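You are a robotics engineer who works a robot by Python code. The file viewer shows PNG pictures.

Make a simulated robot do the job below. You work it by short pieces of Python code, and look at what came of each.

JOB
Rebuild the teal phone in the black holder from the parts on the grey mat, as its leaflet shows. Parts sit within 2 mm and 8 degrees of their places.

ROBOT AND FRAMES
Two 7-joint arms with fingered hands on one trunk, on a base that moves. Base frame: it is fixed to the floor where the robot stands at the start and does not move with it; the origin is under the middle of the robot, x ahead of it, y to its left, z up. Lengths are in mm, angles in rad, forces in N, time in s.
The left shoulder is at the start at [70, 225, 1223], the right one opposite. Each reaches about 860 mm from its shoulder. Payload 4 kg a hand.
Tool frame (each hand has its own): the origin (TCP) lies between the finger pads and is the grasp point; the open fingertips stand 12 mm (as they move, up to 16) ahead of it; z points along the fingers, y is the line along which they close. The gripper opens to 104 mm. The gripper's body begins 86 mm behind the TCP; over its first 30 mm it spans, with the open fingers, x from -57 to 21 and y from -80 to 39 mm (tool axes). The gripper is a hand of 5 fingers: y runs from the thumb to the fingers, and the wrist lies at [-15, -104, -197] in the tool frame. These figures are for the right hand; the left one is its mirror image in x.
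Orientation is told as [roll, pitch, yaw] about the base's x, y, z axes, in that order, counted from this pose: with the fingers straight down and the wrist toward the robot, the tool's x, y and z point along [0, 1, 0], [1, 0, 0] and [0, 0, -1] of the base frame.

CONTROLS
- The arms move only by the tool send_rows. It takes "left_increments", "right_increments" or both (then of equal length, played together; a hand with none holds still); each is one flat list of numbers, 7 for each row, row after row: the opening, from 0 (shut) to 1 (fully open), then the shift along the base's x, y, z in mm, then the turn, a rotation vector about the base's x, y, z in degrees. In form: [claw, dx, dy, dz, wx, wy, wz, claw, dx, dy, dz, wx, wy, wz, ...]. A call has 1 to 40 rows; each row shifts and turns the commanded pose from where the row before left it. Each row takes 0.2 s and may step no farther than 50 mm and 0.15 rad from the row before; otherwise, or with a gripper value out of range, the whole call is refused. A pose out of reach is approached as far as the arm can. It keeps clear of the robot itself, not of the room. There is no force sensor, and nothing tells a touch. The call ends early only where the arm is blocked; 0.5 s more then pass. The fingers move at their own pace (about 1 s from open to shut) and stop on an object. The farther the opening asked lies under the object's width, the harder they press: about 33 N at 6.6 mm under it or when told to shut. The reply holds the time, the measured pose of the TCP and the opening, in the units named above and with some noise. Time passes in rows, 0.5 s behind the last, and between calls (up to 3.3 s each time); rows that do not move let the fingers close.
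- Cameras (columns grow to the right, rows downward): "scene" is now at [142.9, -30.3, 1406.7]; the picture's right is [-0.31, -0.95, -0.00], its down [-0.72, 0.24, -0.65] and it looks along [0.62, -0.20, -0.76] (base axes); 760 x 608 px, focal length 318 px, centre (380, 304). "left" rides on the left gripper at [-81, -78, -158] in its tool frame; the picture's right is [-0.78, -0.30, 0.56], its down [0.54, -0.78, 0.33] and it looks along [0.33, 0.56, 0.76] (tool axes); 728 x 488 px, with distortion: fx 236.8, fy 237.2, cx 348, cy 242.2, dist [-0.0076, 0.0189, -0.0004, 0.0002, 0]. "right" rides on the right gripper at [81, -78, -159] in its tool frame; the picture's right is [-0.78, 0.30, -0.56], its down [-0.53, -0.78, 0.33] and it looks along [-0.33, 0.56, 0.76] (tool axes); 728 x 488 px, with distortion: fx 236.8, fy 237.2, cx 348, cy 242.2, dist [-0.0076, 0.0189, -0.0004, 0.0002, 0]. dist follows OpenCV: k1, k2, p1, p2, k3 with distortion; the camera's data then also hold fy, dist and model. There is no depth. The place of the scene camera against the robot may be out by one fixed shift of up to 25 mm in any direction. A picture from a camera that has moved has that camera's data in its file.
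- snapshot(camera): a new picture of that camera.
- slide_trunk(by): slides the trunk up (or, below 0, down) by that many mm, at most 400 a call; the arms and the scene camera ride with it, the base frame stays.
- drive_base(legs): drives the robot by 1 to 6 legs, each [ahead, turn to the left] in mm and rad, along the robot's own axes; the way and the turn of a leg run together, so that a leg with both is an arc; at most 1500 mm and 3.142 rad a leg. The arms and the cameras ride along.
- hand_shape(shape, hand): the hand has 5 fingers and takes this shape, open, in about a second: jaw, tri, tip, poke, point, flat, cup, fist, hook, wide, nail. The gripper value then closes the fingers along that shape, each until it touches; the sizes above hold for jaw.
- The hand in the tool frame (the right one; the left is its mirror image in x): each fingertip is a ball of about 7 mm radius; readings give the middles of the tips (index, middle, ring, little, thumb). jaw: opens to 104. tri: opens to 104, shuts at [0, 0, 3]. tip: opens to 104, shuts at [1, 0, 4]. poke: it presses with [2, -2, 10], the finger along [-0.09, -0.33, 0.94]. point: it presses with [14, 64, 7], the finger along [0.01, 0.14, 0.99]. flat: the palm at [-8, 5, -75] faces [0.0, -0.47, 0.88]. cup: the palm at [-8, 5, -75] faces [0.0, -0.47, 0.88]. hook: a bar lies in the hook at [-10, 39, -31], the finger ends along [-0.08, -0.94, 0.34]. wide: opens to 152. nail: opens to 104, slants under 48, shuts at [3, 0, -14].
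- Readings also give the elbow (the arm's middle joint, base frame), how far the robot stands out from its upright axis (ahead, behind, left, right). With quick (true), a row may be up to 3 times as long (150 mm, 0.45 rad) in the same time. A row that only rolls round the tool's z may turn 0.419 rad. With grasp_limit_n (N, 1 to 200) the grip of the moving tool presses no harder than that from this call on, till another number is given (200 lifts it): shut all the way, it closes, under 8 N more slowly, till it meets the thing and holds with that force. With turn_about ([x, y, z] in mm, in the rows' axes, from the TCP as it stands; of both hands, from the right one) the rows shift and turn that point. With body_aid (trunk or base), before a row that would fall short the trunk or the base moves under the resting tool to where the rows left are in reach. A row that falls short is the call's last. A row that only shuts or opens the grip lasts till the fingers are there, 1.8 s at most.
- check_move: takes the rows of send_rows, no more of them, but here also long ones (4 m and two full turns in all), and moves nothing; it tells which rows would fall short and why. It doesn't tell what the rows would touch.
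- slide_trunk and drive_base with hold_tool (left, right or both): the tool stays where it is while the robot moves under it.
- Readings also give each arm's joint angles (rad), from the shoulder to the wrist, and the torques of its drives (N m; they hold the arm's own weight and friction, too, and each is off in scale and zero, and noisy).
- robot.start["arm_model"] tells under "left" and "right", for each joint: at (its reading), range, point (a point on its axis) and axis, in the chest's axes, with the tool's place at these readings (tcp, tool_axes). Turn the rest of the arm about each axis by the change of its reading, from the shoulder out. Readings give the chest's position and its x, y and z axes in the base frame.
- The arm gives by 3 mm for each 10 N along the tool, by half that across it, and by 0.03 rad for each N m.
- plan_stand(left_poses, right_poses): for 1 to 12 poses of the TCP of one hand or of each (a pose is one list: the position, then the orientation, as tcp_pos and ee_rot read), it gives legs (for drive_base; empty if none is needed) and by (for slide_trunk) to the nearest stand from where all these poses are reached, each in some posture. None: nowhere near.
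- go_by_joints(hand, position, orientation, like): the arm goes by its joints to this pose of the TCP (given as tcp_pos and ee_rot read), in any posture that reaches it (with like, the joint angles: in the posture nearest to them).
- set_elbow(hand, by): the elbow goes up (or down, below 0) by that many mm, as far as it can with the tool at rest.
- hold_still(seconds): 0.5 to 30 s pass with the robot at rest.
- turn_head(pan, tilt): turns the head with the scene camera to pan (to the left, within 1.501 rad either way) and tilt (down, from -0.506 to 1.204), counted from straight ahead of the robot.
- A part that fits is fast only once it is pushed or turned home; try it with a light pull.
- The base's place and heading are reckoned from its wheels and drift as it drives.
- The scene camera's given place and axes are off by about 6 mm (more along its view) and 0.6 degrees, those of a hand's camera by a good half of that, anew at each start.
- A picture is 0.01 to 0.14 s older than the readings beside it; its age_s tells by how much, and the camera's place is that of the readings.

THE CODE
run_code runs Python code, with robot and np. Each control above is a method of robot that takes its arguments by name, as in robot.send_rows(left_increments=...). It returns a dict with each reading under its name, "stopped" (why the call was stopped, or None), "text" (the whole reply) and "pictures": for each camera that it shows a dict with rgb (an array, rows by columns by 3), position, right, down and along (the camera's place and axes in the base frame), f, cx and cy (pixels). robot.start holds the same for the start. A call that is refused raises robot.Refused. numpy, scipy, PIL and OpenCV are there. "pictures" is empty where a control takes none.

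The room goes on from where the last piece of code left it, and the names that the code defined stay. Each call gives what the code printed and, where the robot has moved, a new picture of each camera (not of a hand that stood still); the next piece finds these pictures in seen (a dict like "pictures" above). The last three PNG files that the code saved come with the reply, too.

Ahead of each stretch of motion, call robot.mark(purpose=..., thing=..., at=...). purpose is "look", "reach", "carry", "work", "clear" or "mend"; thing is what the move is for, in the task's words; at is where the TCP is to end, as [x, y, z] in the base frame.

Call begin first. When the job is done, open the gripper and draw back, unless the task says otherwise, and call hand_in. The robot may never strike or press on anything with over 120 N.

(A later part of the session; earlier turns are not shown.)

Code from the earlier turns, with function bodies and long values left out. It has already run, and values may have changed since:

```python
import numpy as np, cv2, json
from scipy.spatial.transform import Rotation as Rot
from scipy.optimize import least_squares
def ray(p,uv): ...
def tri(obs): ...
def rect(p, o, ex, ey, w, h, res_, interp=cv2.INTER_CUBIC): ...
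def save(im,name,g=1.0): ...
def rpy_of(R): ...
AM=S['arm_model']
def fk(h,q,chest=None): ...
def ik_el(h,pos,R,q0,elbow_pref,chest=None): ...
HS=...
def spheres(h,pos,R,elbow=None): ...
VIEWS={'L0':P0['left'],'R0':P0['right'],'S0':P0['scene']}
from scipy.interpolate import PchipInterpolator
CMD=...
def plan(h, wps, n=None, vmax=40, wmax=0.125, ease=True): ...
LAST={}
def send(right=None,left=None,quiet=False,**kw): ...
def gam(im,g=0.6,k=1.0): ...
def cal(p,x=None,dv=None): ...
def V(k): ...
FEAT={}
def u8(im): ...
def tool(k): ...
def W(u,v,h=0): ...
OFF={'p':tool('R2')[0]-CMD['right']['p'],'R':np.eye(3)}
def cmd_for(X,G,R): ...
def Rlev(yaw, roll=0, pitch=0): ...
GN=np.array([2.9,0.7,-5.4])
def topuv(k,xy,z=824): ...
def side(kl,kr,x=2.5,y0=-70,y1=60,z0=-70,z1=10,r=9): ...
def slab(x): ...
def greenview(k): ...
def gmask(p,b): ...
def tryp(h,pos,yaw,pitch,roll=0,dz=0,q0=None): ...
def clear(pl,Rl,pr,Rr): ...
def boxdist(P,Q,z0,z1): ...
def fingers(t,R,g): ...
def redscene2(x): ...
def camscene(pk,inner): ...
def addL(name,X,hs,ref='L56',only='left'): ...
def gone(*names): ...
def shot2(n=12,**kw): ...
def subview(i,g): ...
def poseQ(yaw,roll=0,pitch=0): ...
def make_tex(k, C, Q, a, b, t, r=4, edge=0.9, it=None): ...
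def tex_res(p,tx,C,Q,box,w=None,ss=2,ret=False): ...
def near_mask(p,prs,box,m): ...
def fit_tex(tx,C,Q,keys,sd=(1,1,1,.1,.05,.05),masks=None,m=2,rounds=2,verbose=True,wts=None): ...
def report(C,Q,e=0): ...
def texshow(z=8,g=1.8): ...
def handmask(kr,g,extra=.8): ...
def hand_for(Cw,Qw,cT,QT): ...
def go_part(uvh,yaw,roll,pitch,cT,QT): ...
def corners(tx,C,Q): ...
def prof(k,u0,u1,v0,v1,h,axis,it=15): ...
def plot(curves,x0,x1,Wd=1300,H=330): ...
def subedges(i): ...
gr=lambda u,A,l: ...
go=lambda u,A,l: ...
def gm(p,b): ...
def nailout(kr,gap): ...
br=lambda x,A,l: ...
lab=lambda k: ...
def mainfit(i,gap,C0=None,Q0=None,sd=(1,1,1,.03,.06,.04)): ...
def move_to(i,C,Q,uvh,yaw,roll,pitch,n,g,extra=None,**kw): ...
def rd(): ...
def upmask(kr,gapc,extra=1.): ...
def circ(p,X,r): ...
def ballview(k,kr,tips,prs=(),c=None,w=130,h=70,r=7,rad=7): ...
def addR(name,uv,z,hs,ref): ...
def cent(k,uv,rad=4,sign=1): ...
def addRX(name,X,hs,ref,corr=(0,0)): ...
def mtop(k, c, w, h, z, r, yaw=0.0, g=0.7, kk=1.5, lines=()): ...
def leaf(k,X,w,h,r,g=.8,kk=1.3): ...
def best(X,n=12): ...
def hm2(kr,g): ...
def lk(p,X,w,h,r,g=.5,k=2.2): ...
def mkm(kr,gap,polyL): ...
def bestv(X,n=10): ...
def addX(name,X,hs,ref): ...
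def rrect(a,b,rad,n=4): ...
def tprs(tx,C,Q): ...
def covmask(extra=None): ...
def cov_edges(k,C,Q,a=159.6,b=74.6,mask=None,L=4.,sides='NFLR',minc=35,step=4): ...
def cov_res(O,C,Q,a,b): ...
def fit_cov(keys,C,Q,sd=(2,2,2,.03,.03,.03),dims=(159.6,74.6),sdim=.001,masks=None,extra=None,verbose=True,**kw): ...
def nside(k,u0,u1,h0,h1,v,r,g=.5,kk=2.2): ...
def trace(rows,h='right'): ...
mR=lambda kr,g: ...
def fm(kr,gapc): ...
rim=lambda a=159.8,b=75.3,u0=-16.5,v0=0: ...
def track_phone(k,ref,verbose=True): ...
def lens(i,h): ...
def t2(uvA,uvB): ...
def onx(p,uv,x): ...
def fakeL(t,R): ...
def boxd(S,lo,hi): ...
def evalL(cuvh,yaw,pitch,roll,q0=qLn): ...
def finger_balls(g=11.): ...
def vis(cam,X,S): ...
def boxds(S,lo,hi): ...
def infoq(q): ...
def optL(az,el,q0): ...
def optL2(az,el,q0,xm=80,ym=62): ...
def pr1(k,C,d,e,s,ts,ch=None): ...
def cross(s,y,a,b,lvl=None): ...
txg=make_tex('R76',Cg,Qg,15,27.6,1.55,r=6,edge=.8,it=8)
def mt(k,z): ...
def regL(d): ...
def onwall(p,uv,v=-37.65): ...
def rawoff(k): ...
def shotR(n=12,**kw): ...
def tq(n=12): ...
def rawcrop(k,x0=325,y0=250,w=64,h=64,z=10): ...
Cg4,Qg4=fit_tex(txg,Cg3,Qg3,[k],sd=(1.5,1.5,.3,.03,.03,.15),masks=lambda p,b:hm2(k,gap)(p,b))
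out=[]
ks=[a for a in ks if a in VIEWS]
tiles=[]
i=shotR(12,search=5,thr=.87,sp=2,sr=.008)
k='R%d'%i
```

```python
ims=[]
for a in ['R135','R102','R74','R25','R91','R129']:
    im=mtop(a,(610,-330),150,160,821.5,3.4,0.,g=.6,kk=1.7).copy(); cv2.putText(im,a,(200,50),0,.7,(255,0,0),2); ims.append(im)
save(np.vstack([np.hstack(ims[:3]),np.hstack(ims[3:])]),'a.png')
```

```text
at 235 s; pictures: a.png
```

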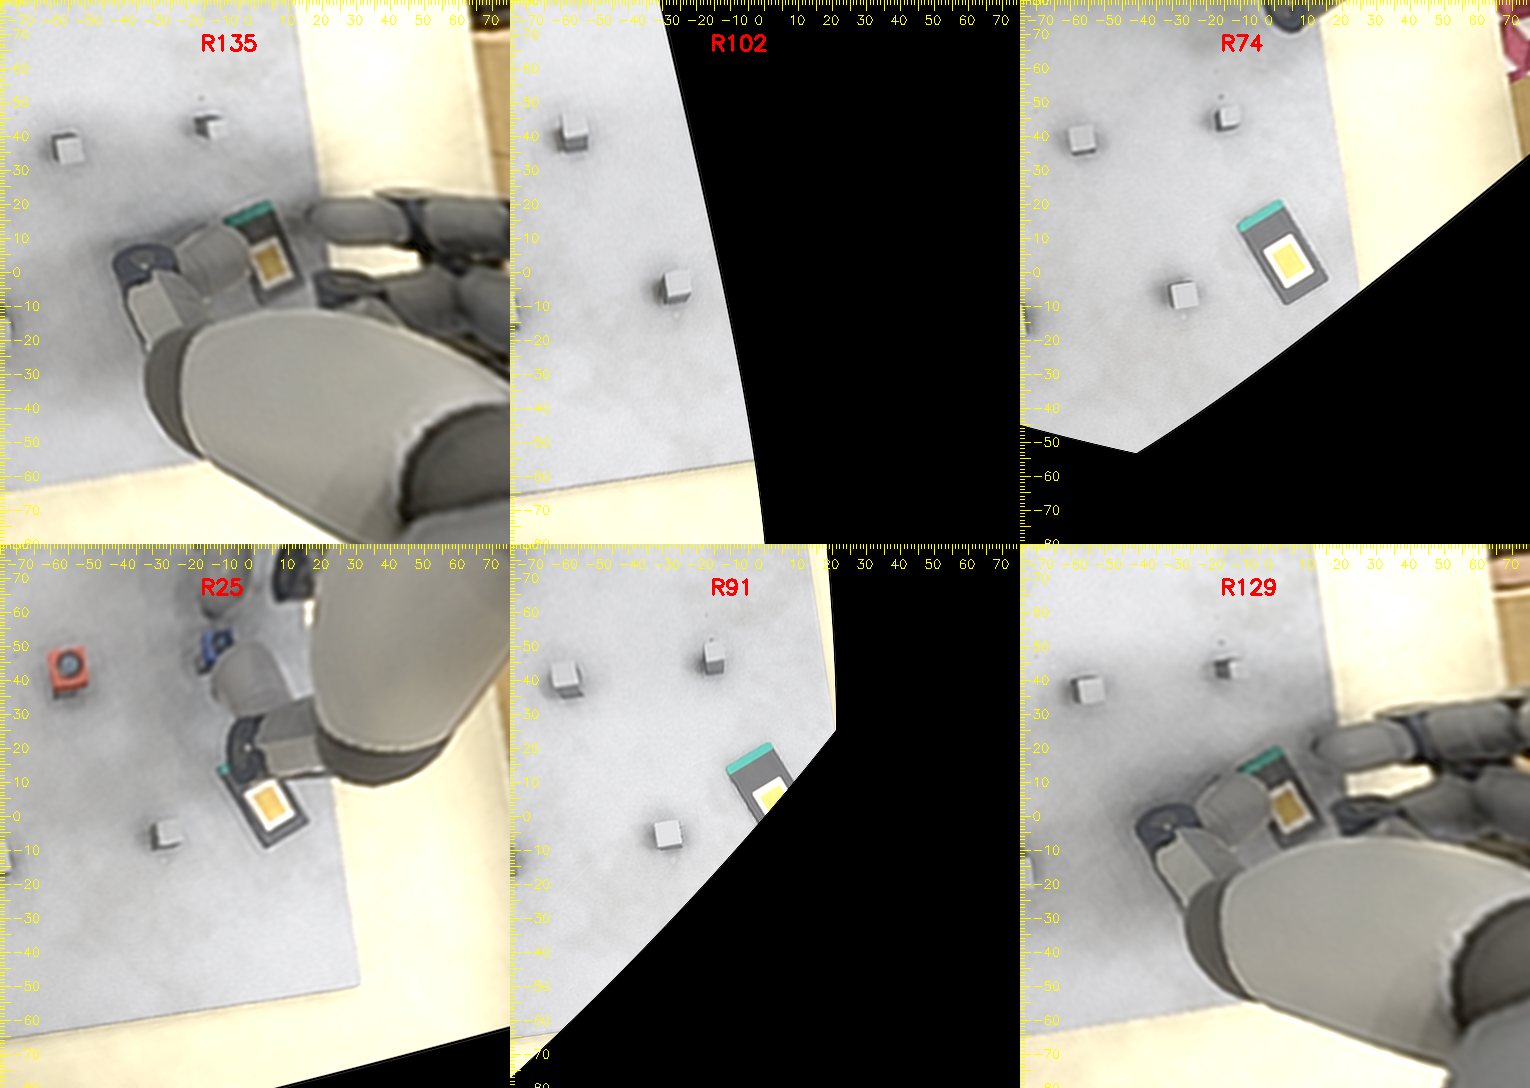

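```python
Cg5,Qg5=fit_tex(txg,Cg4,Qg4,['R138'],sd=(1.5,1.5,.05,.02,.02,.15),masks=lambda p,b:hm2('R138',7)(p,b))
def edge_pts(k,A,B,z,n=14,w=5):
    A=np.array([*A,z],float);B=np.array([*B,z],float); e=(B-A)/np.linalg.norm(B-A); nn=np.array([e[1],-e[0],0]); L=np.linalg.norm(B-A)
    im=rect(V(k),A-nn*w,e,nn,L,2*w,8).mean(2); out=[]
    for c in np.array_split(np.arange(im.shape[1]),n):
        pr=im[:,c].mean(1); lo,hi=pr[:12].mean(),pr[-12:].mean(); m=(lo+hi)/2; s=np.sign(hi-lo); d=s*(pr-m); j=np.where((d[:-1]<0)&(d[1:]>=0))[0]
        if len(j)==0 or abs(hi-lo)<10: continue
        j=j[np.argmin(abs(j-40))]; t=(j+d[j]/(d[j]-d[j+1])+.5)/8-w; out.append((A+e*(c.mean()+.5)/8+nn*t)[:2])
    return np.array(out)
for a in ['R135','R138','R136','R129','R102','R25']:
    P=edge_pts(a,(545,-260),(554,-315),821.55); q=np.polyfit(P[:,1]+345,P[:,0],1); print(a,'near edge x at y=-345',q[1].round(2),'dir',np.degrees(np.arctan(-q[0])).round(2),len(P),np.std(P[:,0]-np.polyval(q,P[:,1]+345)).round(2))
for a,A,B in [('R135',(650,-347),(720,-336.5)),('R138',(650,-347),(720,-336.5)),('R74',(612,-353),(675,-343.5)),('R25',(565,-360),(612,-353))]:
    P=edge_pts(a,A,B,821.55); q=np.polyfit(P[:,0]-600,P[:,1],1); print(a,'right edge y at x=600',q[1].round(2),'dir',np.degrees(np.arctan(q[0])).round(2),len(P))
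for n_ in ['t_r1','t_r2','t_r3','t_r4','ris2']: print(n_,FEAT[n_]['X'])
save(np.hstack([mtop(a,(620,-315),90,110,829.7,6,0.,g=.6,kk=1.7) for a in ['R138','R74','R91']]),'a.png')
```

```text
top centre [ 617.6  -337.87  823.16] uvh [116.87 142.48 -17.71] yaw -154.20 (to phone -163.62) left-up 2.3 far-down 2.0 err 4.3
R135 near edge x at y=-345 559.29 dir 9.49 14 0.3
R138 near edge x at y=-345 559.58 dir 9.65 14 0.41
R136 near edge x at y=-345 558.6 dir 9.0 14 0.12
R129 near edge x at y=-345 558.14 dir 8.64 14 0.16
R102 near edge x at y=-345 555.25 dir 8.85 13 0.12
R25 near edge x at y=-345 555.91 dir 9.26 14 0.14
R135 right edge y at x=600 -354.45 dir 8.06 14
R138 right edge y at x=600 -354.38 dir 8.04 14
R74 right edge y at x=600 -356.59 dir 9.07 14
R25 right edge y at x=600 -355.64 dir 8.76 14
t_r1 [ 725.12937187 -301.27421526  829.7       ]
t_r2 [ 647.26972974 -272.91735744  829.7       ]
t_r3 [ 641.49192092 -228.77774449  829.7       ]
t_r4 [ 596.48699134 -253.95060512  829.7       ]
ris2 [ 602.90768344 -298.81138621  826.        ]
at 235 s; pictures: a.png
```

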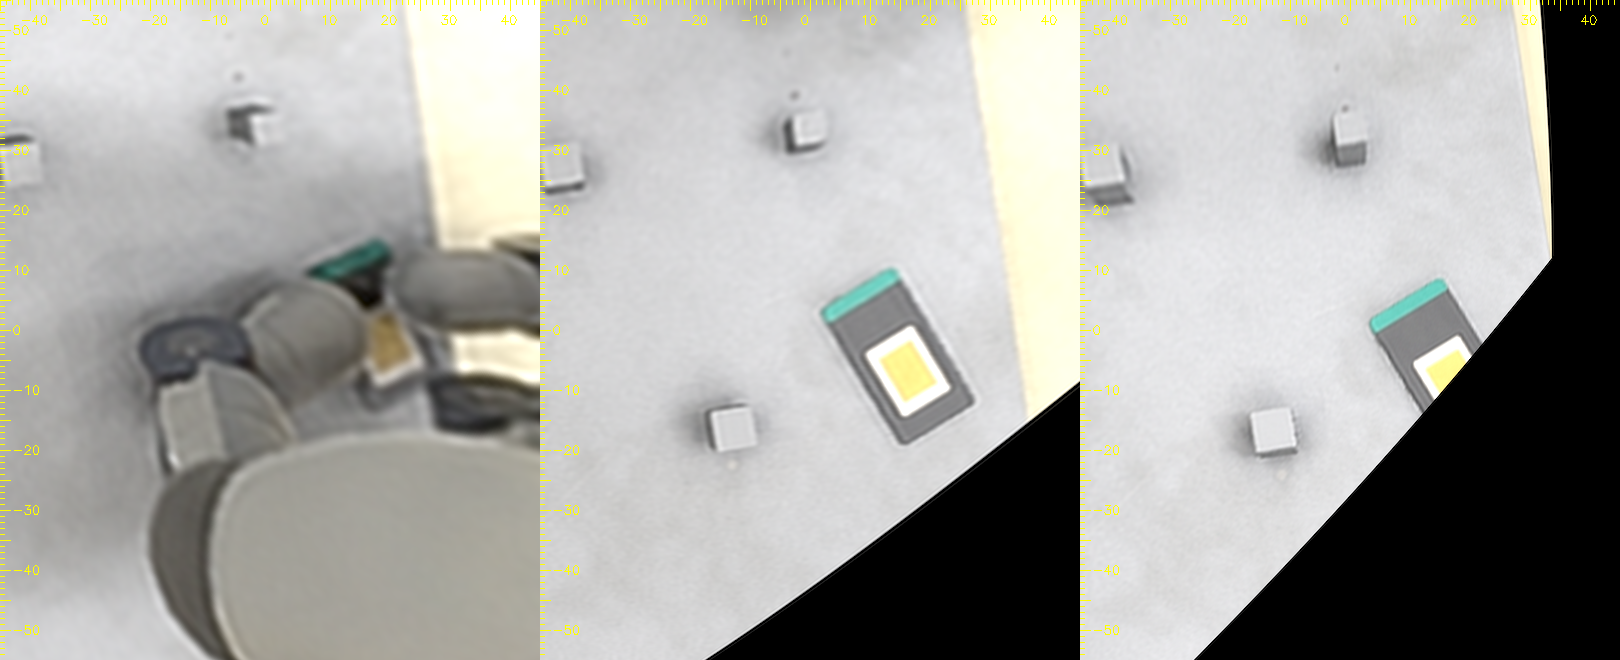

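```python
MK=np.array([559.,-361.3]); MA=np.radians(8.8); MAx=np.array([np.cos(MA),np.sin(MA)]); MBx=np.array([-np.sin(MA),np.cos(MA)])
ab=lambda P:np.c_[(np.atleast_2d(P)[:,:2]-MK)@MAx,(np.atleast_2d(P)[:,:2]-MK)@MBx]
xy=lambda a,b:MK+a*MAx+b*MBx
RIS=[(np.array([603.5,-301.7]),5.),(np.array([653.3,-314.6]),3.8),(np.array([596.5,-254]),5.)]
def simcage(path,T0,n=3000,pars=None):
    # path(s)->(cx,cy,psi,D); overdamped pushing of the tray by two round tips
    mu,re,c=pars.T; N=len(mu); X=np.tile(np.array(T0,float),(N,1)); ft=np.zeros((2,N)); prev=None; H=[]; Fm=np.zeros(N)
    for j in range(n+1):
        cx,cy,ps,D=path(j/n); e=np.array([np.cos(ps),np.sin(ps)]); F=[np.array([cx,cy])+e*D/2,np.array([cx,cy])-e*D/2]
        if prev is None: prev=F
        vt=np.zeros((N,3))
        for sub in range(4):
            Wr=np.zeros((N,3)); co,si=np.cos(X[:,2]),np.sin(X[:,2])
            for q in range(2):
                d=F[q]-X[:,:2]; l=np.c_[co*d[:,0]+si*d[:,1],-si*d[:,0]+co*d[:,1]]; cp=np.clip(l,[-13.8,-7.5],[13.8,7.5]); nn=cp-l; ds=np.linalg.norm(nn,axis=1)+1e-9; nn/=ds[:,None]
                pen=np.maximum(re-ds,0); nw=np.c_[co*nn[:,0]-si*nn[:,1],si*nn[:,0]+co*nn[:,1]]; tw=np.c_[-nw[:,1],nw[:,0]]; r=np.c_[co*cp[:,0]-si*cp[:,1],si*cp[:,0]+co*cp[:,1]]
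                vb=vt[:,:2]+vt[:,2:]*np.c_[-r[:,1],r[:,0]]; vf=np.zeros((N,2))
                if sub==0:
                    rr=X[:,:2]+r-F[q]; dps=ps-path(max(j-1,0)/n)[2]; vf=F[q]-prev[q]+dps*np.c_[-rr[:,1],rr[:,0]]
                if sub==0 and j>0: vb=vl[:,:2]+vl[:,2:]*np.c_[-r[:,1],r[:,0]]
                ft[q]=np.clip(ft[q]+((vf-vb)*tw).sum(1),-mu*pen,mu*pen); f=nw*pen[:,None]+tw*ft[q][:,None]
                Wr+=np.c_[f,r[:,0]*f[:,1]-r[:,1]*f[:,0]]; Fm=np.maximum(Fm,pen)
            vt=.18*np.c_[Wr[:,:2],Wr[:,2]/c**2]; X+=vt
        vl=vt; prev=F
        if j%(n//10)==0: H.append(X.copy())
    return np.array(H),Fm
def riser_clear(path):
    m=[1e9]*3
    for s in np.linspace(0,1,200):
        cx,cy,ps,D=path(s); e=np.array([np.cos(ps),np.sin(ps)]); c=np.array([cx,cy])
        for q,(P,rad) in enumerate(RIS):
            t=(P-c)@e; lat=abs(np.cross(e,P-c))
            di=np.hypot(lat,t-np.clip(t,D/2,D/2+17.5))-8; dt=np.hypot(lat,t-np.clip(t,-D/2-24,-D/2))-11
            m[q]=min(m[q],di-rad,dt-rad)
    return np.round(m,1)
pars=np.array([(m,r,c) for m in(.3,.7,1.1) for r in(4.5,5.75,7) for c in(9,15)])
T0=[*Cg5[:2],np.arctan2(Qg5[1,0],Qg5[0,0])%(2*np.pi)]; print(ab(Cg5),np.degrees(T0[2]))
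def mkpath(wp):
    wp=np.array(wp,float); s=np.r_[0,np.cumsum(np.hypot(np.hypot(*np.diff(wp[:,:2],axis=0).T),np.diff(wp[:,2])*.3)+abs(np.diff(wp[:,3]))*.5)]; s/=s[-1]
    P=np.array([xy(a,b) for a,b in wp[:,:2]]); f=PchipInterpolator(s,np.c_[P,np.radians(wp[:,2]),wp[:,3]]); tab=f(np.linspace(0,1,3001)); return lambda t:tab[int(round(t*3000))]
def test(wp):
    path=mkpath(wp); H,Fm=simcage(path,T0,n=1500,pars=pars); print('riser',riser_clear(path),'pen',Fm.max().round(2))
    for j,h in enumerate(H):
        q=path(j/10); A=ab(h); print('  hand',ab(q[:2])[0].round(0),round(np.degrees(q[2])),'| a',A[:,0].min().round(1),A[:,0].max().round(1),'b',A[:,1].min().round(1),A[:,1].max().round(1),'yaw',np.degrees(h[:,2]).min().round(0),np.degrees(h[:,2]).max().round(0))
test([(61,14,-36,34),(61,14,-36,30),(52,13,-5,30),(22,14,45,30),(8,16,90,30),(4,17,125,30)])
```

```text
[[61.49820402 14.19266392]] 205.79800911925494
riser [ 5.5 17.6 45.3] pen 1.12
  hand [61. 14.] -36 | a 61.5 61.5 b 14.2 14.2 yaw 206.0 206.0
  hand [58. 14.] -25 | a 58.7 61.2 b 13.9 14.9 yaw 208.0 229.0
  hand [51. 13.] -3 | a 51.6 57.2 b 13.4 18.3 yaw 223.0 251.0
  hand [45. 13.] 10 | a 44.7 52.2 b 13.4 22.6 yaw 221.0 264.0
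  hand [37. 13.] 20 | a 37.1 47.8 b 13.0 27.2 yaw 213.0 275.0
  hand [30. 13.] 31 | a 29.2 45.3 b 12.2 31.5 yaw 200.0 286.0
  hand [23. 14.] 43 | a 21.8 44.7 b 12.2 35.7 yaw 187.0 309.0
  hand [16. 15.] 59 | a 13.4 44.7 b 12.1 39.6 yaw 180.0 330.0
  hand [11. 16.] 78 | a 6.4 44.7 b 11.5 40.9 yaw 180.0 341.0
  hand [ 7. 16.] 99 | a 3.1 44.7 b 12.1 40.9 yaw 180.0 354.0
  hand [ 4. 17.] 125 | a 0.9 44.7 b 12.8 40.9 yaw 180.0 379.0
at 235 s; pictures: none, as the robot has not moved
```

```python
ps=seen['scene']; ps=dict(ps); ps.setdefault('cam','scene')
print([a for a in VIEWS if a[0]=='S'][:20])
try:
    X,e=tri([(cal(ps,None,np.zeros(6)) if False else ps,np.array([457,247.])),(V('R135'),np.array([391,139.]))]); print(X,e)
    X,e=tri([(ps,np.array([626,188.])),(V('R135'),np.array([452,12.]))]); print(X,e)
except Exception as ex: print('ERR',ex)
print([j['range'] for j in robot.start['arm_model']['right']['joints']] if 'joints' in robot.start['arm_model']['right'] else robot.start['arm_model']['right'])
save(cv2.resize(u8(gam(np.array(ps['rgb'],float),.6,1.3))[150:480,330:760],None,fx=2.6,fy=2.6,interpolation=cv2.INTER_CUBIC),'a.png')
```

```text
['S0']
[ 678.13075914 -406.87571779  888.86977043] [array([-0.3,  0.9]), array([ 1.2, -3.1])]
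[  782.87389821 -1061.43838249   864.53549652] [array([-0.3,  4.5]), array([ 2.5, -8.6])]
{'at': [-0.13247, 2.55987, -0.53617, 2.14571, 0.34366, 0.0665, 2.02929], 'range': [[-1.15192, 2.96706], [-0.40143, 2.56563], [-2.56563, 2.56563], [0.03491, 2.51327], [-2.86234, 2.86234], [-2.00713, 2.00713], [-3.00197, 3.00197]], 'point': [[69.8, -154.8, 0.1], [69.8, -224.8, 0.1], [80.7, -279.2, 82.1], [122.5, -414.6, 265.6], [195.1, -434.4, 198.0], [326.7, -446.9, 33.8], [359.8, -446.9, -10.2]], 'axis': [[0.0, -1.0, 0.0001], [-0.9913, 0.0, 0.132], [0.1103, -0.5493, 0.8283], [0.5687, 0.7184, 0.4007], [0.6241, -0.0595, -0.7791], [0.716, 0.4428, 0.5397], [0.602, 0.0, -0.7985]], 'slides': [False, False, False, False, False, False, False], 'tcp': [431.1, -431.9, -163.5], 'tool_axes': [[-0.0001, 1.0, -0.0001], [1.0, 0.0001, 0.0002], [0.0002, -0.0001, -1.0]]}
at 235 s; pictures: a.png
```

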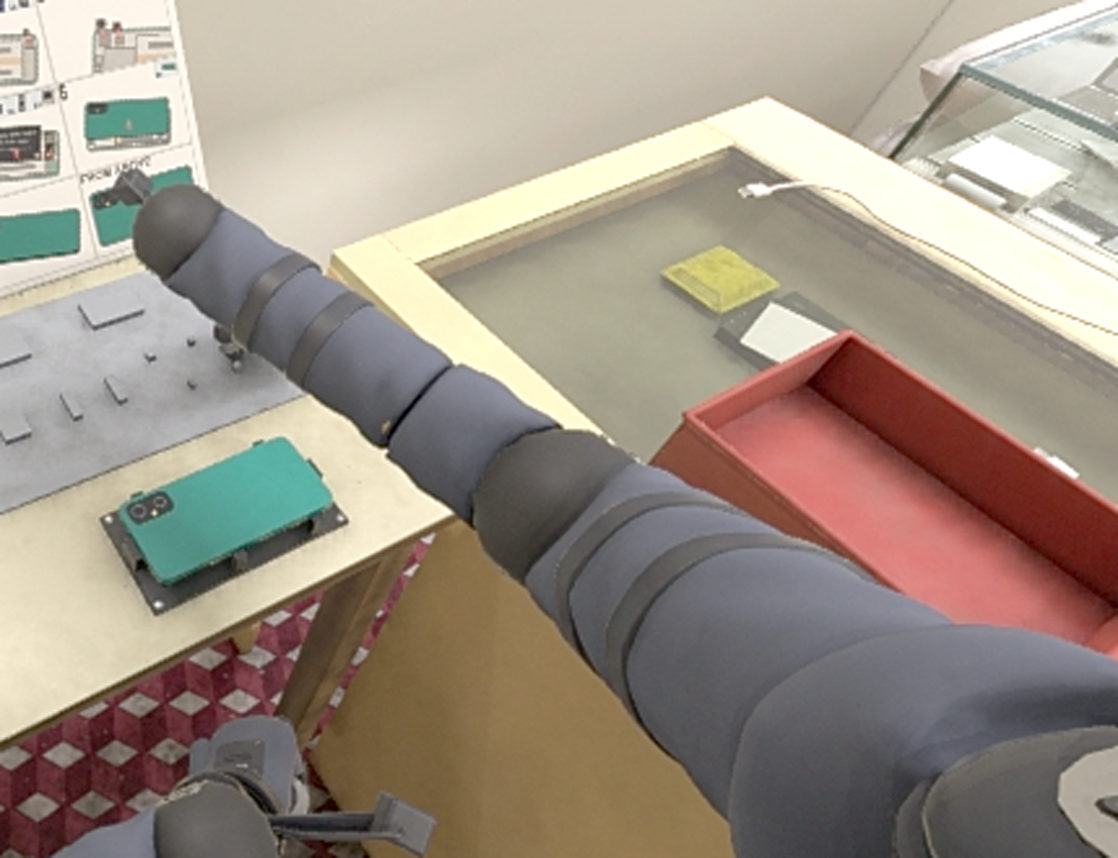

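```python
def G_(k,z=1.1): 
    im=cv2.resize(u8(gam(np.clip(V(k)['rgb'],0,255),.6,1.25)),None,fx=z,fy=z,interpolation=cv2.INTER_CUBIC); return im
a=np.hstack([G_('R0'),G_('R135')]); b=np.hstack([G_('R74'),G_('R25')])
save(np.vstack([a,b]),'a.png'); save(G_('S0',1.5),'b.png')
```

```text
at 235 s; pictures: a.png, b.png
```

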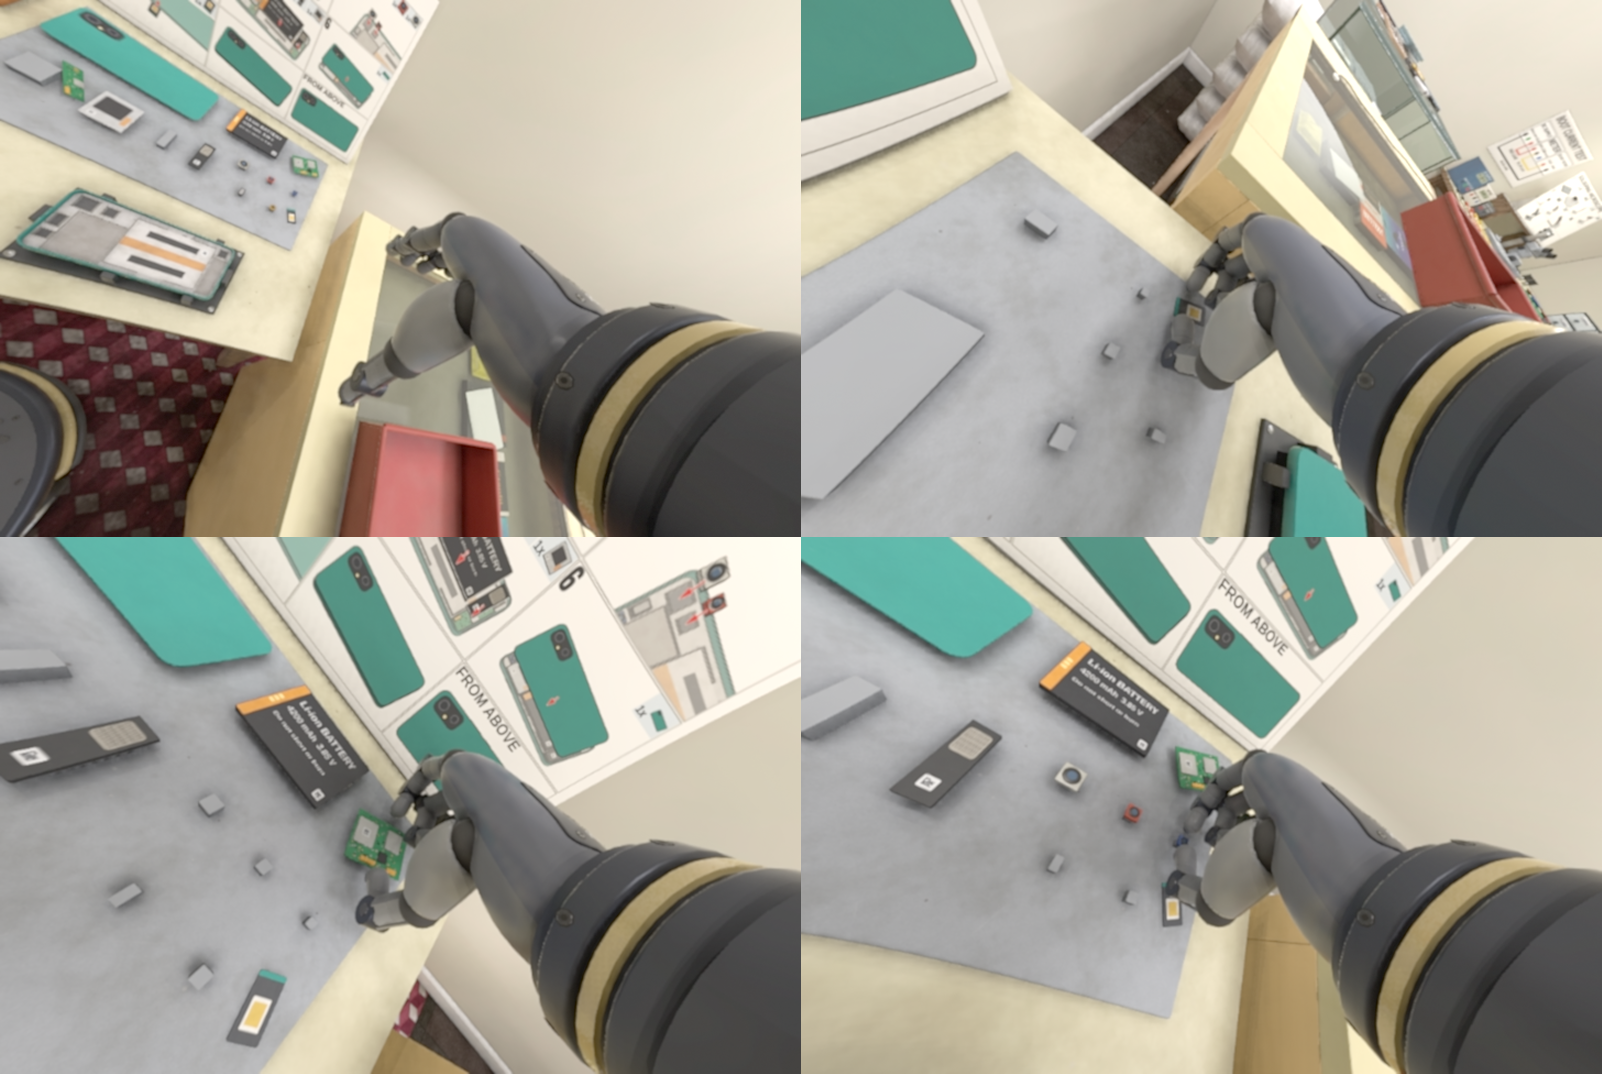

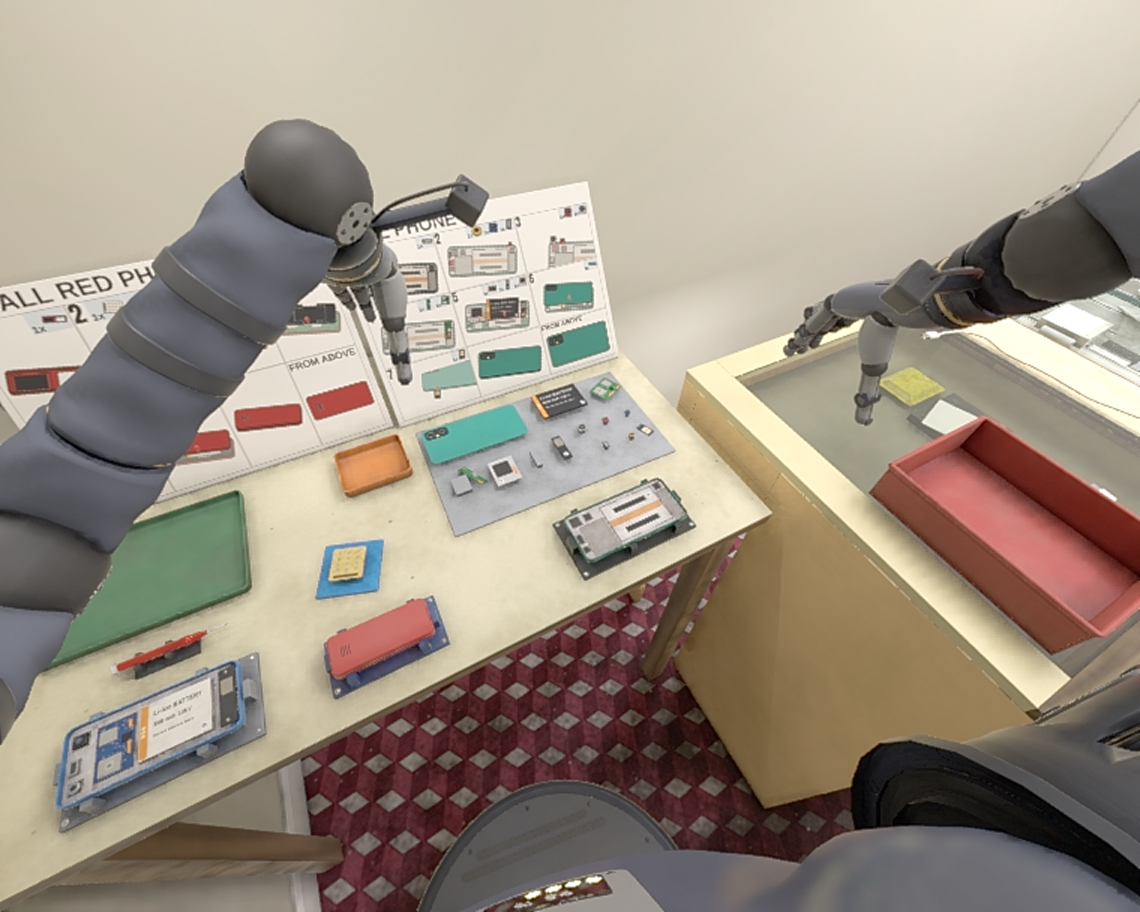

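```python
X,e=tri([(V('R0'),np.array([332.4,191.8])),(V('R135'),np.array([389.,138.])),(V('S0'),np.array([457,246.]))]); print(X,e)
def onz(p,uv,z): d=ray(p,np.array(uv,float))[0]; return p['position']+d*(z-p['position'][2])/d[2]
for uv in [(256,486),(290,355)]: print(onz(V('R0'),uv,X[2]))
for uv in [(692,473)]: print(onz(V('S0'),uv,X[2]))
print('table corner',onz(V('R0'),(266,327),820),onz(V('S0'),(514,342),820),onz(V('R135'),(189,67),820))
print(HS)
print('ab case',ab(X),ab(onz(V('R0'),(256,486),X[2])),ab(onz(V('R0'),(266,327),820)))
```

```text
[ 679.48090944 -429.57671329  874.60428189] [array([-0.7, -0.3]), array([-0.1, -2. ]), array([0.5, 0.4])]
[ 259.6347477  -502.98084906  874.60428189]
[ 386.36340493 -480.89148059  874.60428189]
[ 100.6896259  -528.77808673  874.60428189]
table corner [ 414.29382457 -446.26614593  820.        ] [ 410.32352598 -442.03182139  820.        ] [ 818.69387468 -370.91653033  820.        ]
[[   0.    0.    0.   15.]
 [ -27.    8.    0.   15.]
 [ -42.   10.  -12.   12.]
 [ -15.   35.  -45.   45.]
 [   0.  -35.  -45.   30.]
 [ -18.  -20. -100.   58.]
 [ -15.  -70. -150.   45.]
 [ -15. -104. -197.   50.]
 [  87.  -88. -172.   32.]
 [  40.  -90. -175.   25.]]
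ab case [[108.61728405 -85.90485855]] [[-317.51640192  -94.21439267]] [[-156.00136642  -61.82796161]]
at 235 s; pictures: none, as the robot has not moved
```

```python
pars=np.array([(m,r,c) for m in(.5,.8,1.2) for r in(5,5.75,6.75) for c in(9,15)])
test([(61.5,14.2,85,38),(60.5,14,80,30),(53,11.5,48,30),(50,8,15,30),(49,3.5,-20,30)])
test([(61.5,14.2,85,38),(60.5,14,80,29),(54,11.5,48,29),(52,7,15,29),(53,2,-16,29)])
def chk(wps,**kw):
    rows=plan('right',wps,n=kw.get('n',30)); r=robot.check_move(right_increments=[float(v) for v in rows.ravel()]); print(r['text'][:600])
Y=lambda d,ro=0,pi=0:Rlev(np.radians(d),np.radians(ro),np.radians(pi))
chk([([617,-338,830],Y(0),.2),([620,-340,830],Y(85),.2),([620,-340,816],Y(85),.2),([610,-345,816],Y(10),.2),([610,-350,816],Y(-22),.2),([610,-362,816],Y(9),.2),(W(-62,-80,40),Y(-81),.2),(W(-62,-70,-9),Y(-81),.2),(W(-62,-50,-9),Y(-81),.2)],n=40)
q=np.array(LAST['right_joint angles'])
for P,yw in [([620,-340,816],85),([610,-362,816],9),(W(-62,-60,-9),-81)]:
    q,e=ik_el('right',np.array(P,float),Y(yw),q,np.array([300,-350,1010.])); print(np.round(q,2),round(e,2),fk('right',q)[2][3].round(0))
```

```text
riser [ 4.2  9.1 40.3] pen 1.27
  hand [62. 14.] 85 | a 61.5 61.5 b 14.2 14.2 yaw 206.0 206.0
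  hand [61. 14.] 82 | a 61.2 61.5 b 14.2 14.2 yaw 196.0 206.0
  hand [60. 14.] 76 | a 59.8 61.2 b 13.7 14.1 yaw 185.0 201.0
  hand [57. 13.] 66 | a 57.1 60.3 b 12.6 13.1 yaw 175.0 190.0
  hand [54. 12.] 54 | a 54.2 58.6 b 10.9 12.0 yaw 162.0 178.0
  hand [52. 11.] 42 | a 52.5 56.7 b 9.0 10.8 yaw 151.0 166.0
  hand [51. 10.] 30 | a 51.2 54.9 b 6.9 9.5 yaw 138.0 154.0
  hand [50.  8.] 17 | a 50.3 53.3 b 4.7 8.1 yaw 126.0 142.0
  hand [50.  7.] 5 | a 49.8 52.0 b 2.7 6.5 yaw 113.0 129.0
  hand [49.  5.] -8 | a 49.3 50.5 b 1.3 4.9 yaw 101.0 117.0
  hand [49.  4.] -20 | a 48.8 49.3 b 0.4 3.2 yaw 88.0 104.0
riser [ 4.2  8.3 40.3] pen 1.61
  hand [62. 14.] 85 | a 61.5 61.5 b 14.2 14.2 yaw 206.0 206.0
  hand [61. 14.] 83 | a 61.2 61.5 b 14.2 14.2 yaw 195.0 206.0
  hand [60. 14.] 77 | a 60.1 61.2 b 13.8 14.1 yaw 182.0 201.0
  hand [57. 13.] 67 | a 57.7 60.3 b 12.9 13.2 yaw 172.0 190.0
  hand [55. 12.] 55 | a 55.1 58.5 b 11.3 12.1 yaw 160.0 178.0
  hand [54. 11.] 43 | a 53.8 56.9 b 9.3 10.8 yaw 148.0 166.0
  hand [53.  9.] 31 | a 52.9 55.7 b 7.1 9.2 yaw 136.0 154.0
  hand [52.  8.] 19 | a 52.3 54.5 b 4.8 7.4 yaw 124.0 142.0
  hand [52.  6.] 7 | a 52.0 53.5 b 3.1 5.6 yaw 112.0 130.0
  hand [52.  4.] -4 | a 52.3 52.9 b 2.0 3.8 yaw 101.0 119.0
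  hand [53.  2.] -16 | a 52.9 53.1 b 0.7 1.8 yaw 89.0 107.0
every row is in reach
right fingertips at the last pose, as now bent (base frame): [[403.0, -205.0, 846.0], [390.0, -191.0, 882.0], [372.0, -191.0, 890.0], [361.0, -192.0, 896.0], [398.0, -183.0, 848.0]]
[ 1.05  0.51 -0.79  0.44  1.58 -1.46 -1.77] 0.02 [ 333. -374. 1088.]
[ 0.4   0.48 -0.07  1.4   0.6  -1.16 -0.19] 0.0 [ 203. -378.  961.]
[-0.03 -0.21 -0.3   2.04 -0.95 -1.97  1.28] 0.02 [  80. -150.  901.]
at 235 s; pictures: scene
```

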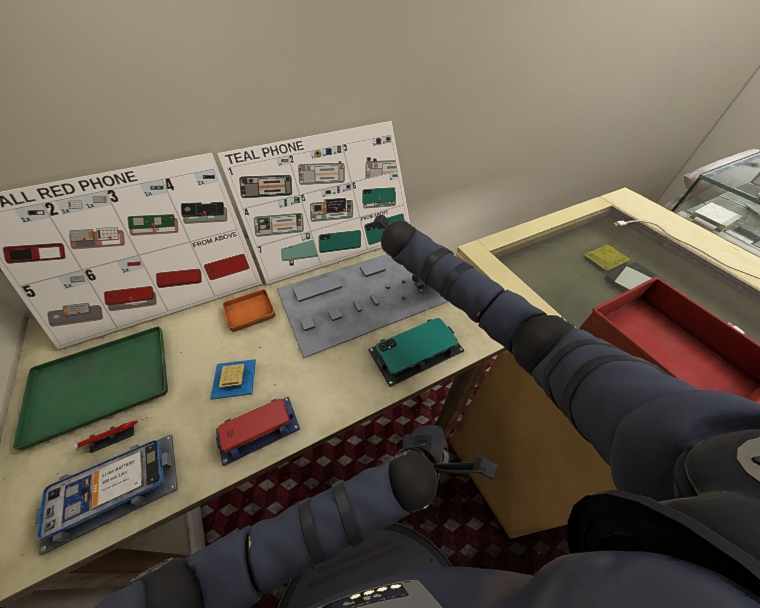

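```python
lo,hi=np.array(AM['right']['range']).T
def swivel(P,R,q0,chest=None):
    out=[]; q=np.array(q0,float)
    for ez in np.arange(900,1200,25):
        def f(q):
            p,Rq,J=fk('right',q,chest); return np.r_[p-P,300*Rot.from_matrix(Rq@R.T).as_rotvec(),.2*(J[3][2]-ez)]
        s=least_squares(f,q); q=s.x; J=fk('right',q,chest)[2]
        A=spheres('left',CMD['left']['p'],CMD['left']['R'],np.array(LAST['left_elbow'])); B=spheres('right',P,R,J[3])
        cl=(np.linalg.norm(A[:,None,:3]-B[None,:,:3],axis=2)-A[:,None,3]-B[None,:,3]).min()
        print('  ',J[3].round(0),q.round(2),'margin',np.minimum(q-lo,hi-q).min().round(2),'err',np.abs(s.fun[:6]).max().round(1),'to left',cl.round(0))
print('yaw -81'); swivel(W(-62,-60,-9),Y(-81),[0.1,0.1,-.5,2,-.7,-1.9,1.4])
print('yaw 96'); swivel(W(-62,-60,-9),Y(96),[0.1,0.5,-.3,1.8,.8,-1.1,-1.5])
```

```text
yaw -81
   [ 132. -264.  900.] [ 0.14  0.15 -0.57  2.04 -0.52 -2.26  1.64] margin -0.25 err 0.0 to left -65.0
   [ 176. -323.  925.] [ 0.3   0.34 -0.78  2.04 -0.15 -2.34  1.98] margin -0.34 err 0.0 to left -19.0
   [ 206. -353.  950.] [ 0.42  0.45 -0.93  2.04  0.1  -2.35  2.21] margin -0.34 err 0.0 to left 17.0
   [ 232. -373.  975.] [ 0.55  0.52 -1.08  2.04  0.31 -2.32  2.39] margin -0.31 err 0.0 to left 32.0
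   [ 255. -385. 1000.] [ 0.67  0.56 -1.22  2.04  0.47 -2.27  2.54] margin -0.27 err 0.0 to left 32.0
   [ 275. -393. 1025.] [ 0.79  0.59 -1.36  2.04  0.61 -2.22  2.67] margin -0.21 err 0.0 to left 32.0
   [ 294. -397. 1050.] [ 0.91  0.61 -1.49  2.04  0.73 -2.15  2.77] margin -0.14 err 0.0 to left 32.0
   [ 311. -397. 1075.] [ 1.02  0.61 -1.62  2.04  0.83 -2.08  2.85] margin -0.07 err 0.0 to left 32.0
   [ 326. -395. 1100.] [ 1.14  0.6  -1.75  2.04  0.92 -2.    2.92] margin 0.0 err 0.0 to left 32.0
   [ 340. -389. 1125.] [ 1.25  0.58 -1.87  2.04  0.99 -1.92  2.98] margin 0.02 err 0.0 to left 32.0
   [ 353. -380. 1150.] [ 1.35  0.54 -1.99  2.04  1.07 -1.84  3.04] margin -0.03 err 0.0 to left 32.0
   [ 364. -368. 1175.] [ 1.44  0.5  -2.1   2.04  1.13 -1.75  3.08] margin -0.08 err 0.0 to left 32.0
yaw 96
   [ 134. -259.  900.] [ 0.14  0.09  0.16  1.92  0.82 -2.1  -1.43] margin -0.09 err 0.0 to left -30.0
   [ 128. -357.  925.] [ 0.13  0.42 -0.09  1.92  1.12 -1.81 -1.22] margin 0.2 err 0.0 to left 46.0
   [ 133. -401.  950.] [ 0.16  0.58 -0.23  1.92  1.25 -1.65 -1.16] margin 0.36 err 0.0 to left 50.0
   [ 140. -433.  975.] [ 0.2   0.7  -0.36  1.92  1.34 -1.52 -1.12] margin 0.49 err 0.0 to left 50.0
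   [ 150. -456. 1000.] [ 0.27  0.8  -0.49  1.92  1.41 -1.4  -1.09] margin 0.6 err 0.0 to left 50.0
   [ 160. -475. 1025.] [ 0.35  0.89 -0.63  1.92  1.48 -1.29 -1.08] margin 0.6 err 0.0 to left 50.0
   [ 171. -488. 1050.] [ 0.46  0.97 -0.79  1.92  1.54 -1.19 -1.07] margin 0.6 err 0.0 to left 50.0
   [ 183. -499. 1075.] [ 0.59  1.03 -0.98  1.92  1.61 -1.09 -1.07] margin 0.6 err 0.0 to left 50.0
   [ 195. -505. 1100.] [ 0.75  1.07 -1.19  1.92  1.67 -0.99 -1.08] margin 0.6 err 0.0 to left 50.0
   [ 209. -509. 1125.] [ 0.94  1.09 -1.42  1.92  1.74 -0.9  -1.1 ] margin 0.6 err 0.0 to left 50.0
   [ 223. -509. 1150.] [ 1.14  1.09 -1.67  1.92  1.83 -0.8  -1.13] margin 0.6 err 0.0 to left 50.0
   [ 237. -506. 1175.] [ 1.33  1.07 -1.91  1.92  1.92 -0.71 -1.17] margin 0.6 err 0.0 to left 50.0
at 235 s; pictures: none, as the robot has not moved
```

```python
pars=np.array([(m,r,c) for m in(.6,1.,1.4) for r in(5,5.75,6.75) for c in(9,15)])
def test2(wp,T=None):
    path=mkpath(wp); H,Fm=simcage(path,T0 if T is None else T,n=1500,pars=pars); print('riser',riser_clear(path))
    for j in(3,5,7,10):
        q=path(j/10); A=ab(H[j]); hq=ab(q[:2])[0]; print('  hand',hq.round(0),round(np.degrees(q[2])),'off',np.linalg.norm(A-hq,axis=1).round(0).astype(int),'yaw',np.degrees(H[j][:,2]).min().round(0),np.degrees(H[j][:,2]).max().round(0))
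test2([(61.5,14.2,-38,37),(60.5,14,-34,28.5),(48,11,5,28.5),(27,10,48,28.5),(12,13,88,28.5),(3,17,120,28.5)])
test2([(61.5,14.2,-38,37),(60.5,14,-34,28.5),(54,12,5,28.5),(24,12,42,28.5),(10,14,85,28.5),(3,16,120,28.5)])
Td=[*xy(25,15),T0[2]]
test2([(25,15,-36,37),(24.5,15,-32,29.5),(18,15,10,29.5),(9,16,65,29.5),(3,17,124,29.5)],Td)
```

```text
riser [ 3.8 18.6 43. ]
  hand [47. 11.] 7 off [4 1 2 1 1 1 1 1 0 0 0 0 1 1 0 0 0 0] yaw 248.0 259.0
  hand [33. 10.] 35 off [4 1 2 1 0 1 0 1 0 0 0 0 1 1 0 0 0 0] yaw 276.0 287.0
  hand [20. 11.] 66 off [2 1 2 0 0 0 5 1 0 0 0 0 4 1 0 0 0 0] yaw 306.0 328.0
  hand [ 3. 17.] 120 off [12  3 18  3  0  0 21  0  0  0  0  0 19  1  0  0  0  0] yaw 331.0 374.0
riser [ 3.8 13.7 43. ]
  hand [50. 12.] 13 off [2 1 1 1 1 1 1 1 1 1 0 0 1 1 1 1 0 0] yaw 254.0 265.0
  hand [33. 11.] 30 off [2 1 1 0 0 0 2 0 1 1 0 0 2 0 1 1 0 0] yaw 273.0 291.0
  hand [19. 13.] 55 off [4 1 7 0 0 0 8 0 1 1 0 0 7 0 1 1 0 0] yaw 298.0 332.0
  hand [ 3. 16.] 120 off [17  0 21  0  0  0 22  1  1  1  0  0 21  1  1  1  0  0] yaw 336.0 374.0
riser [10.  40.8 50.2]
  hand [19. 15.] 3 off [2 0 1 0 0 0 0 0 0 0 0 0 0 0 0 0 0 0] yaw 241.0 255.0
  hand [13. 15.] 37 off [2 0 1 0 0 0 0 0 0 0 0 0 0 0 0 0 0 0] yaw 274.0 289.0
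  hand [ 8. 16.] 70 off [2 0 1 0 0 0 0 0 0 0 0 0 0 0 0 0 0 0] yaw 308.0 322.0
  hand [ 3. 17.] 124 off [0 0 0 0 0 0 0 0 0 0 0 0 0 0 0 0 0 0] yaw 362.0 376.0
at 235 s; pictures: none, as the robot has not moved
```

```python
gD=lambda D:(D-15.5)/104
OFF['p']=np.array([1.0,-0.5,-1.2])
R1=Y(-38,-.3,-1.0); c1=np.r_[xy(61.5,14.2),821.55+3.0]
p1=cmd_for(c1,GN,R1); p0=CMD['right']['p']
robot.mark(purpose='mend',thing='SIM tray',at=[float(v) for v in p1])
rows=plan('right',[(p0+[-.5,-2,5.5],Y(-74,-.5,-1.8),.1),(np.r_[p1[:2]+[0,.5],828.5],Y(-42,-.3,-1),gD(37)),(p1,R1,gD(37))],wmax=.14)
for P,R,g in trace(rows):
    c=P+OFF['p']+R@GN; e=R[:2,1]; d=RIS[0][0]-c[:2]; print(c.round(1),round(g,2),'along',(d@e).round(1),'lat',np.cross(e,d).round(1))
r=send(right=rows,grasp_limit_n=5)
i=shotR(12,search=5,thr=.87,sp=2,sr=.008); k='R%d'%i
save(rawcrop(k,310,240,90,90,9),'b.png')
gap=CMD['right']['g']*104
Cg6,Qg6=fit_tex(txg,Cg5,Qg5,[k],sd=(2,2,.05,.005,.005,.15),masks=lambda p,b:hm2(k,gap)(p,b))
t,R=tool(k); print(t, Qg6.T@(t+R@GN-Cg6), ab(Cg6))
```

```text
[ 625.  -331.1  831.4] 0.09 along -34.0 lat -13.0
[ 624.2 -332.6  832.5] 0.11 along -36.0 lat -9.2
[ 622.6 -334.1  832.6] 0.13 along -37.5 lat -3.0
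[ 620.6 -335.6  832.6] 0.16 along -37.7 lat 4.2
[ 618.8 -336.7  832.7] 0.18 along -36.6 lat 10.9
[ 617.8 -337.4  832.7] 0.2 along -35.0 lat 16.1
[ 617.7 -337.7  829.5] 0.21 along -34.0 lat 18.6
[ 617.6 -337.9  824.6] 0.21 along -33.4 lat 19.8
t 236.7 stopped None
right [614.9, -341.1, 819.6] [-0.008, -0.018, -0.662] gap 20.5 tips [[3.3, 17.4, -12.8], [-8.0, -3.6, -46.1], [-26.0, -7.5, -55.0], [-36.4, -8.3, -61.2], [1.8, -17.4, -14.7]] q [0.654, 0.682, -0.782, 1.482, 0.276, -1.358, 1.232] tq [8.08, 5.36, 7.94, 6.45, -0.56, 0.11, -0.03]
  cmd right [ 614.32 -339.29  820.35] [-0.0052 -0.0175 -0.6632] 0.207 pics []
R139 6 rms 0.47 [('t_d1', [0.6, 1.1]), ('t_b1', [-0.2, -1.0])]
shot 139 off [ 0.49  0.15 -2.36] raw off [ 0.01 -1.21  0.15] rpy [  0.71  -1.09 -38.11]
top centre [ 617.14 -337.56  823.16] uvh [116.49 142.07 -17.71] yaw -155.69 (to phone -165.10) left-up -0.9 far-down 1.9 err 3.6
[ 614.8086979  -339.14392859  817.99686338] [-0.01637525 -0.30556061  0.28302775] [[61.09124237 14.56574438]]
at 237 s; pictures: scene, right, b.png
```

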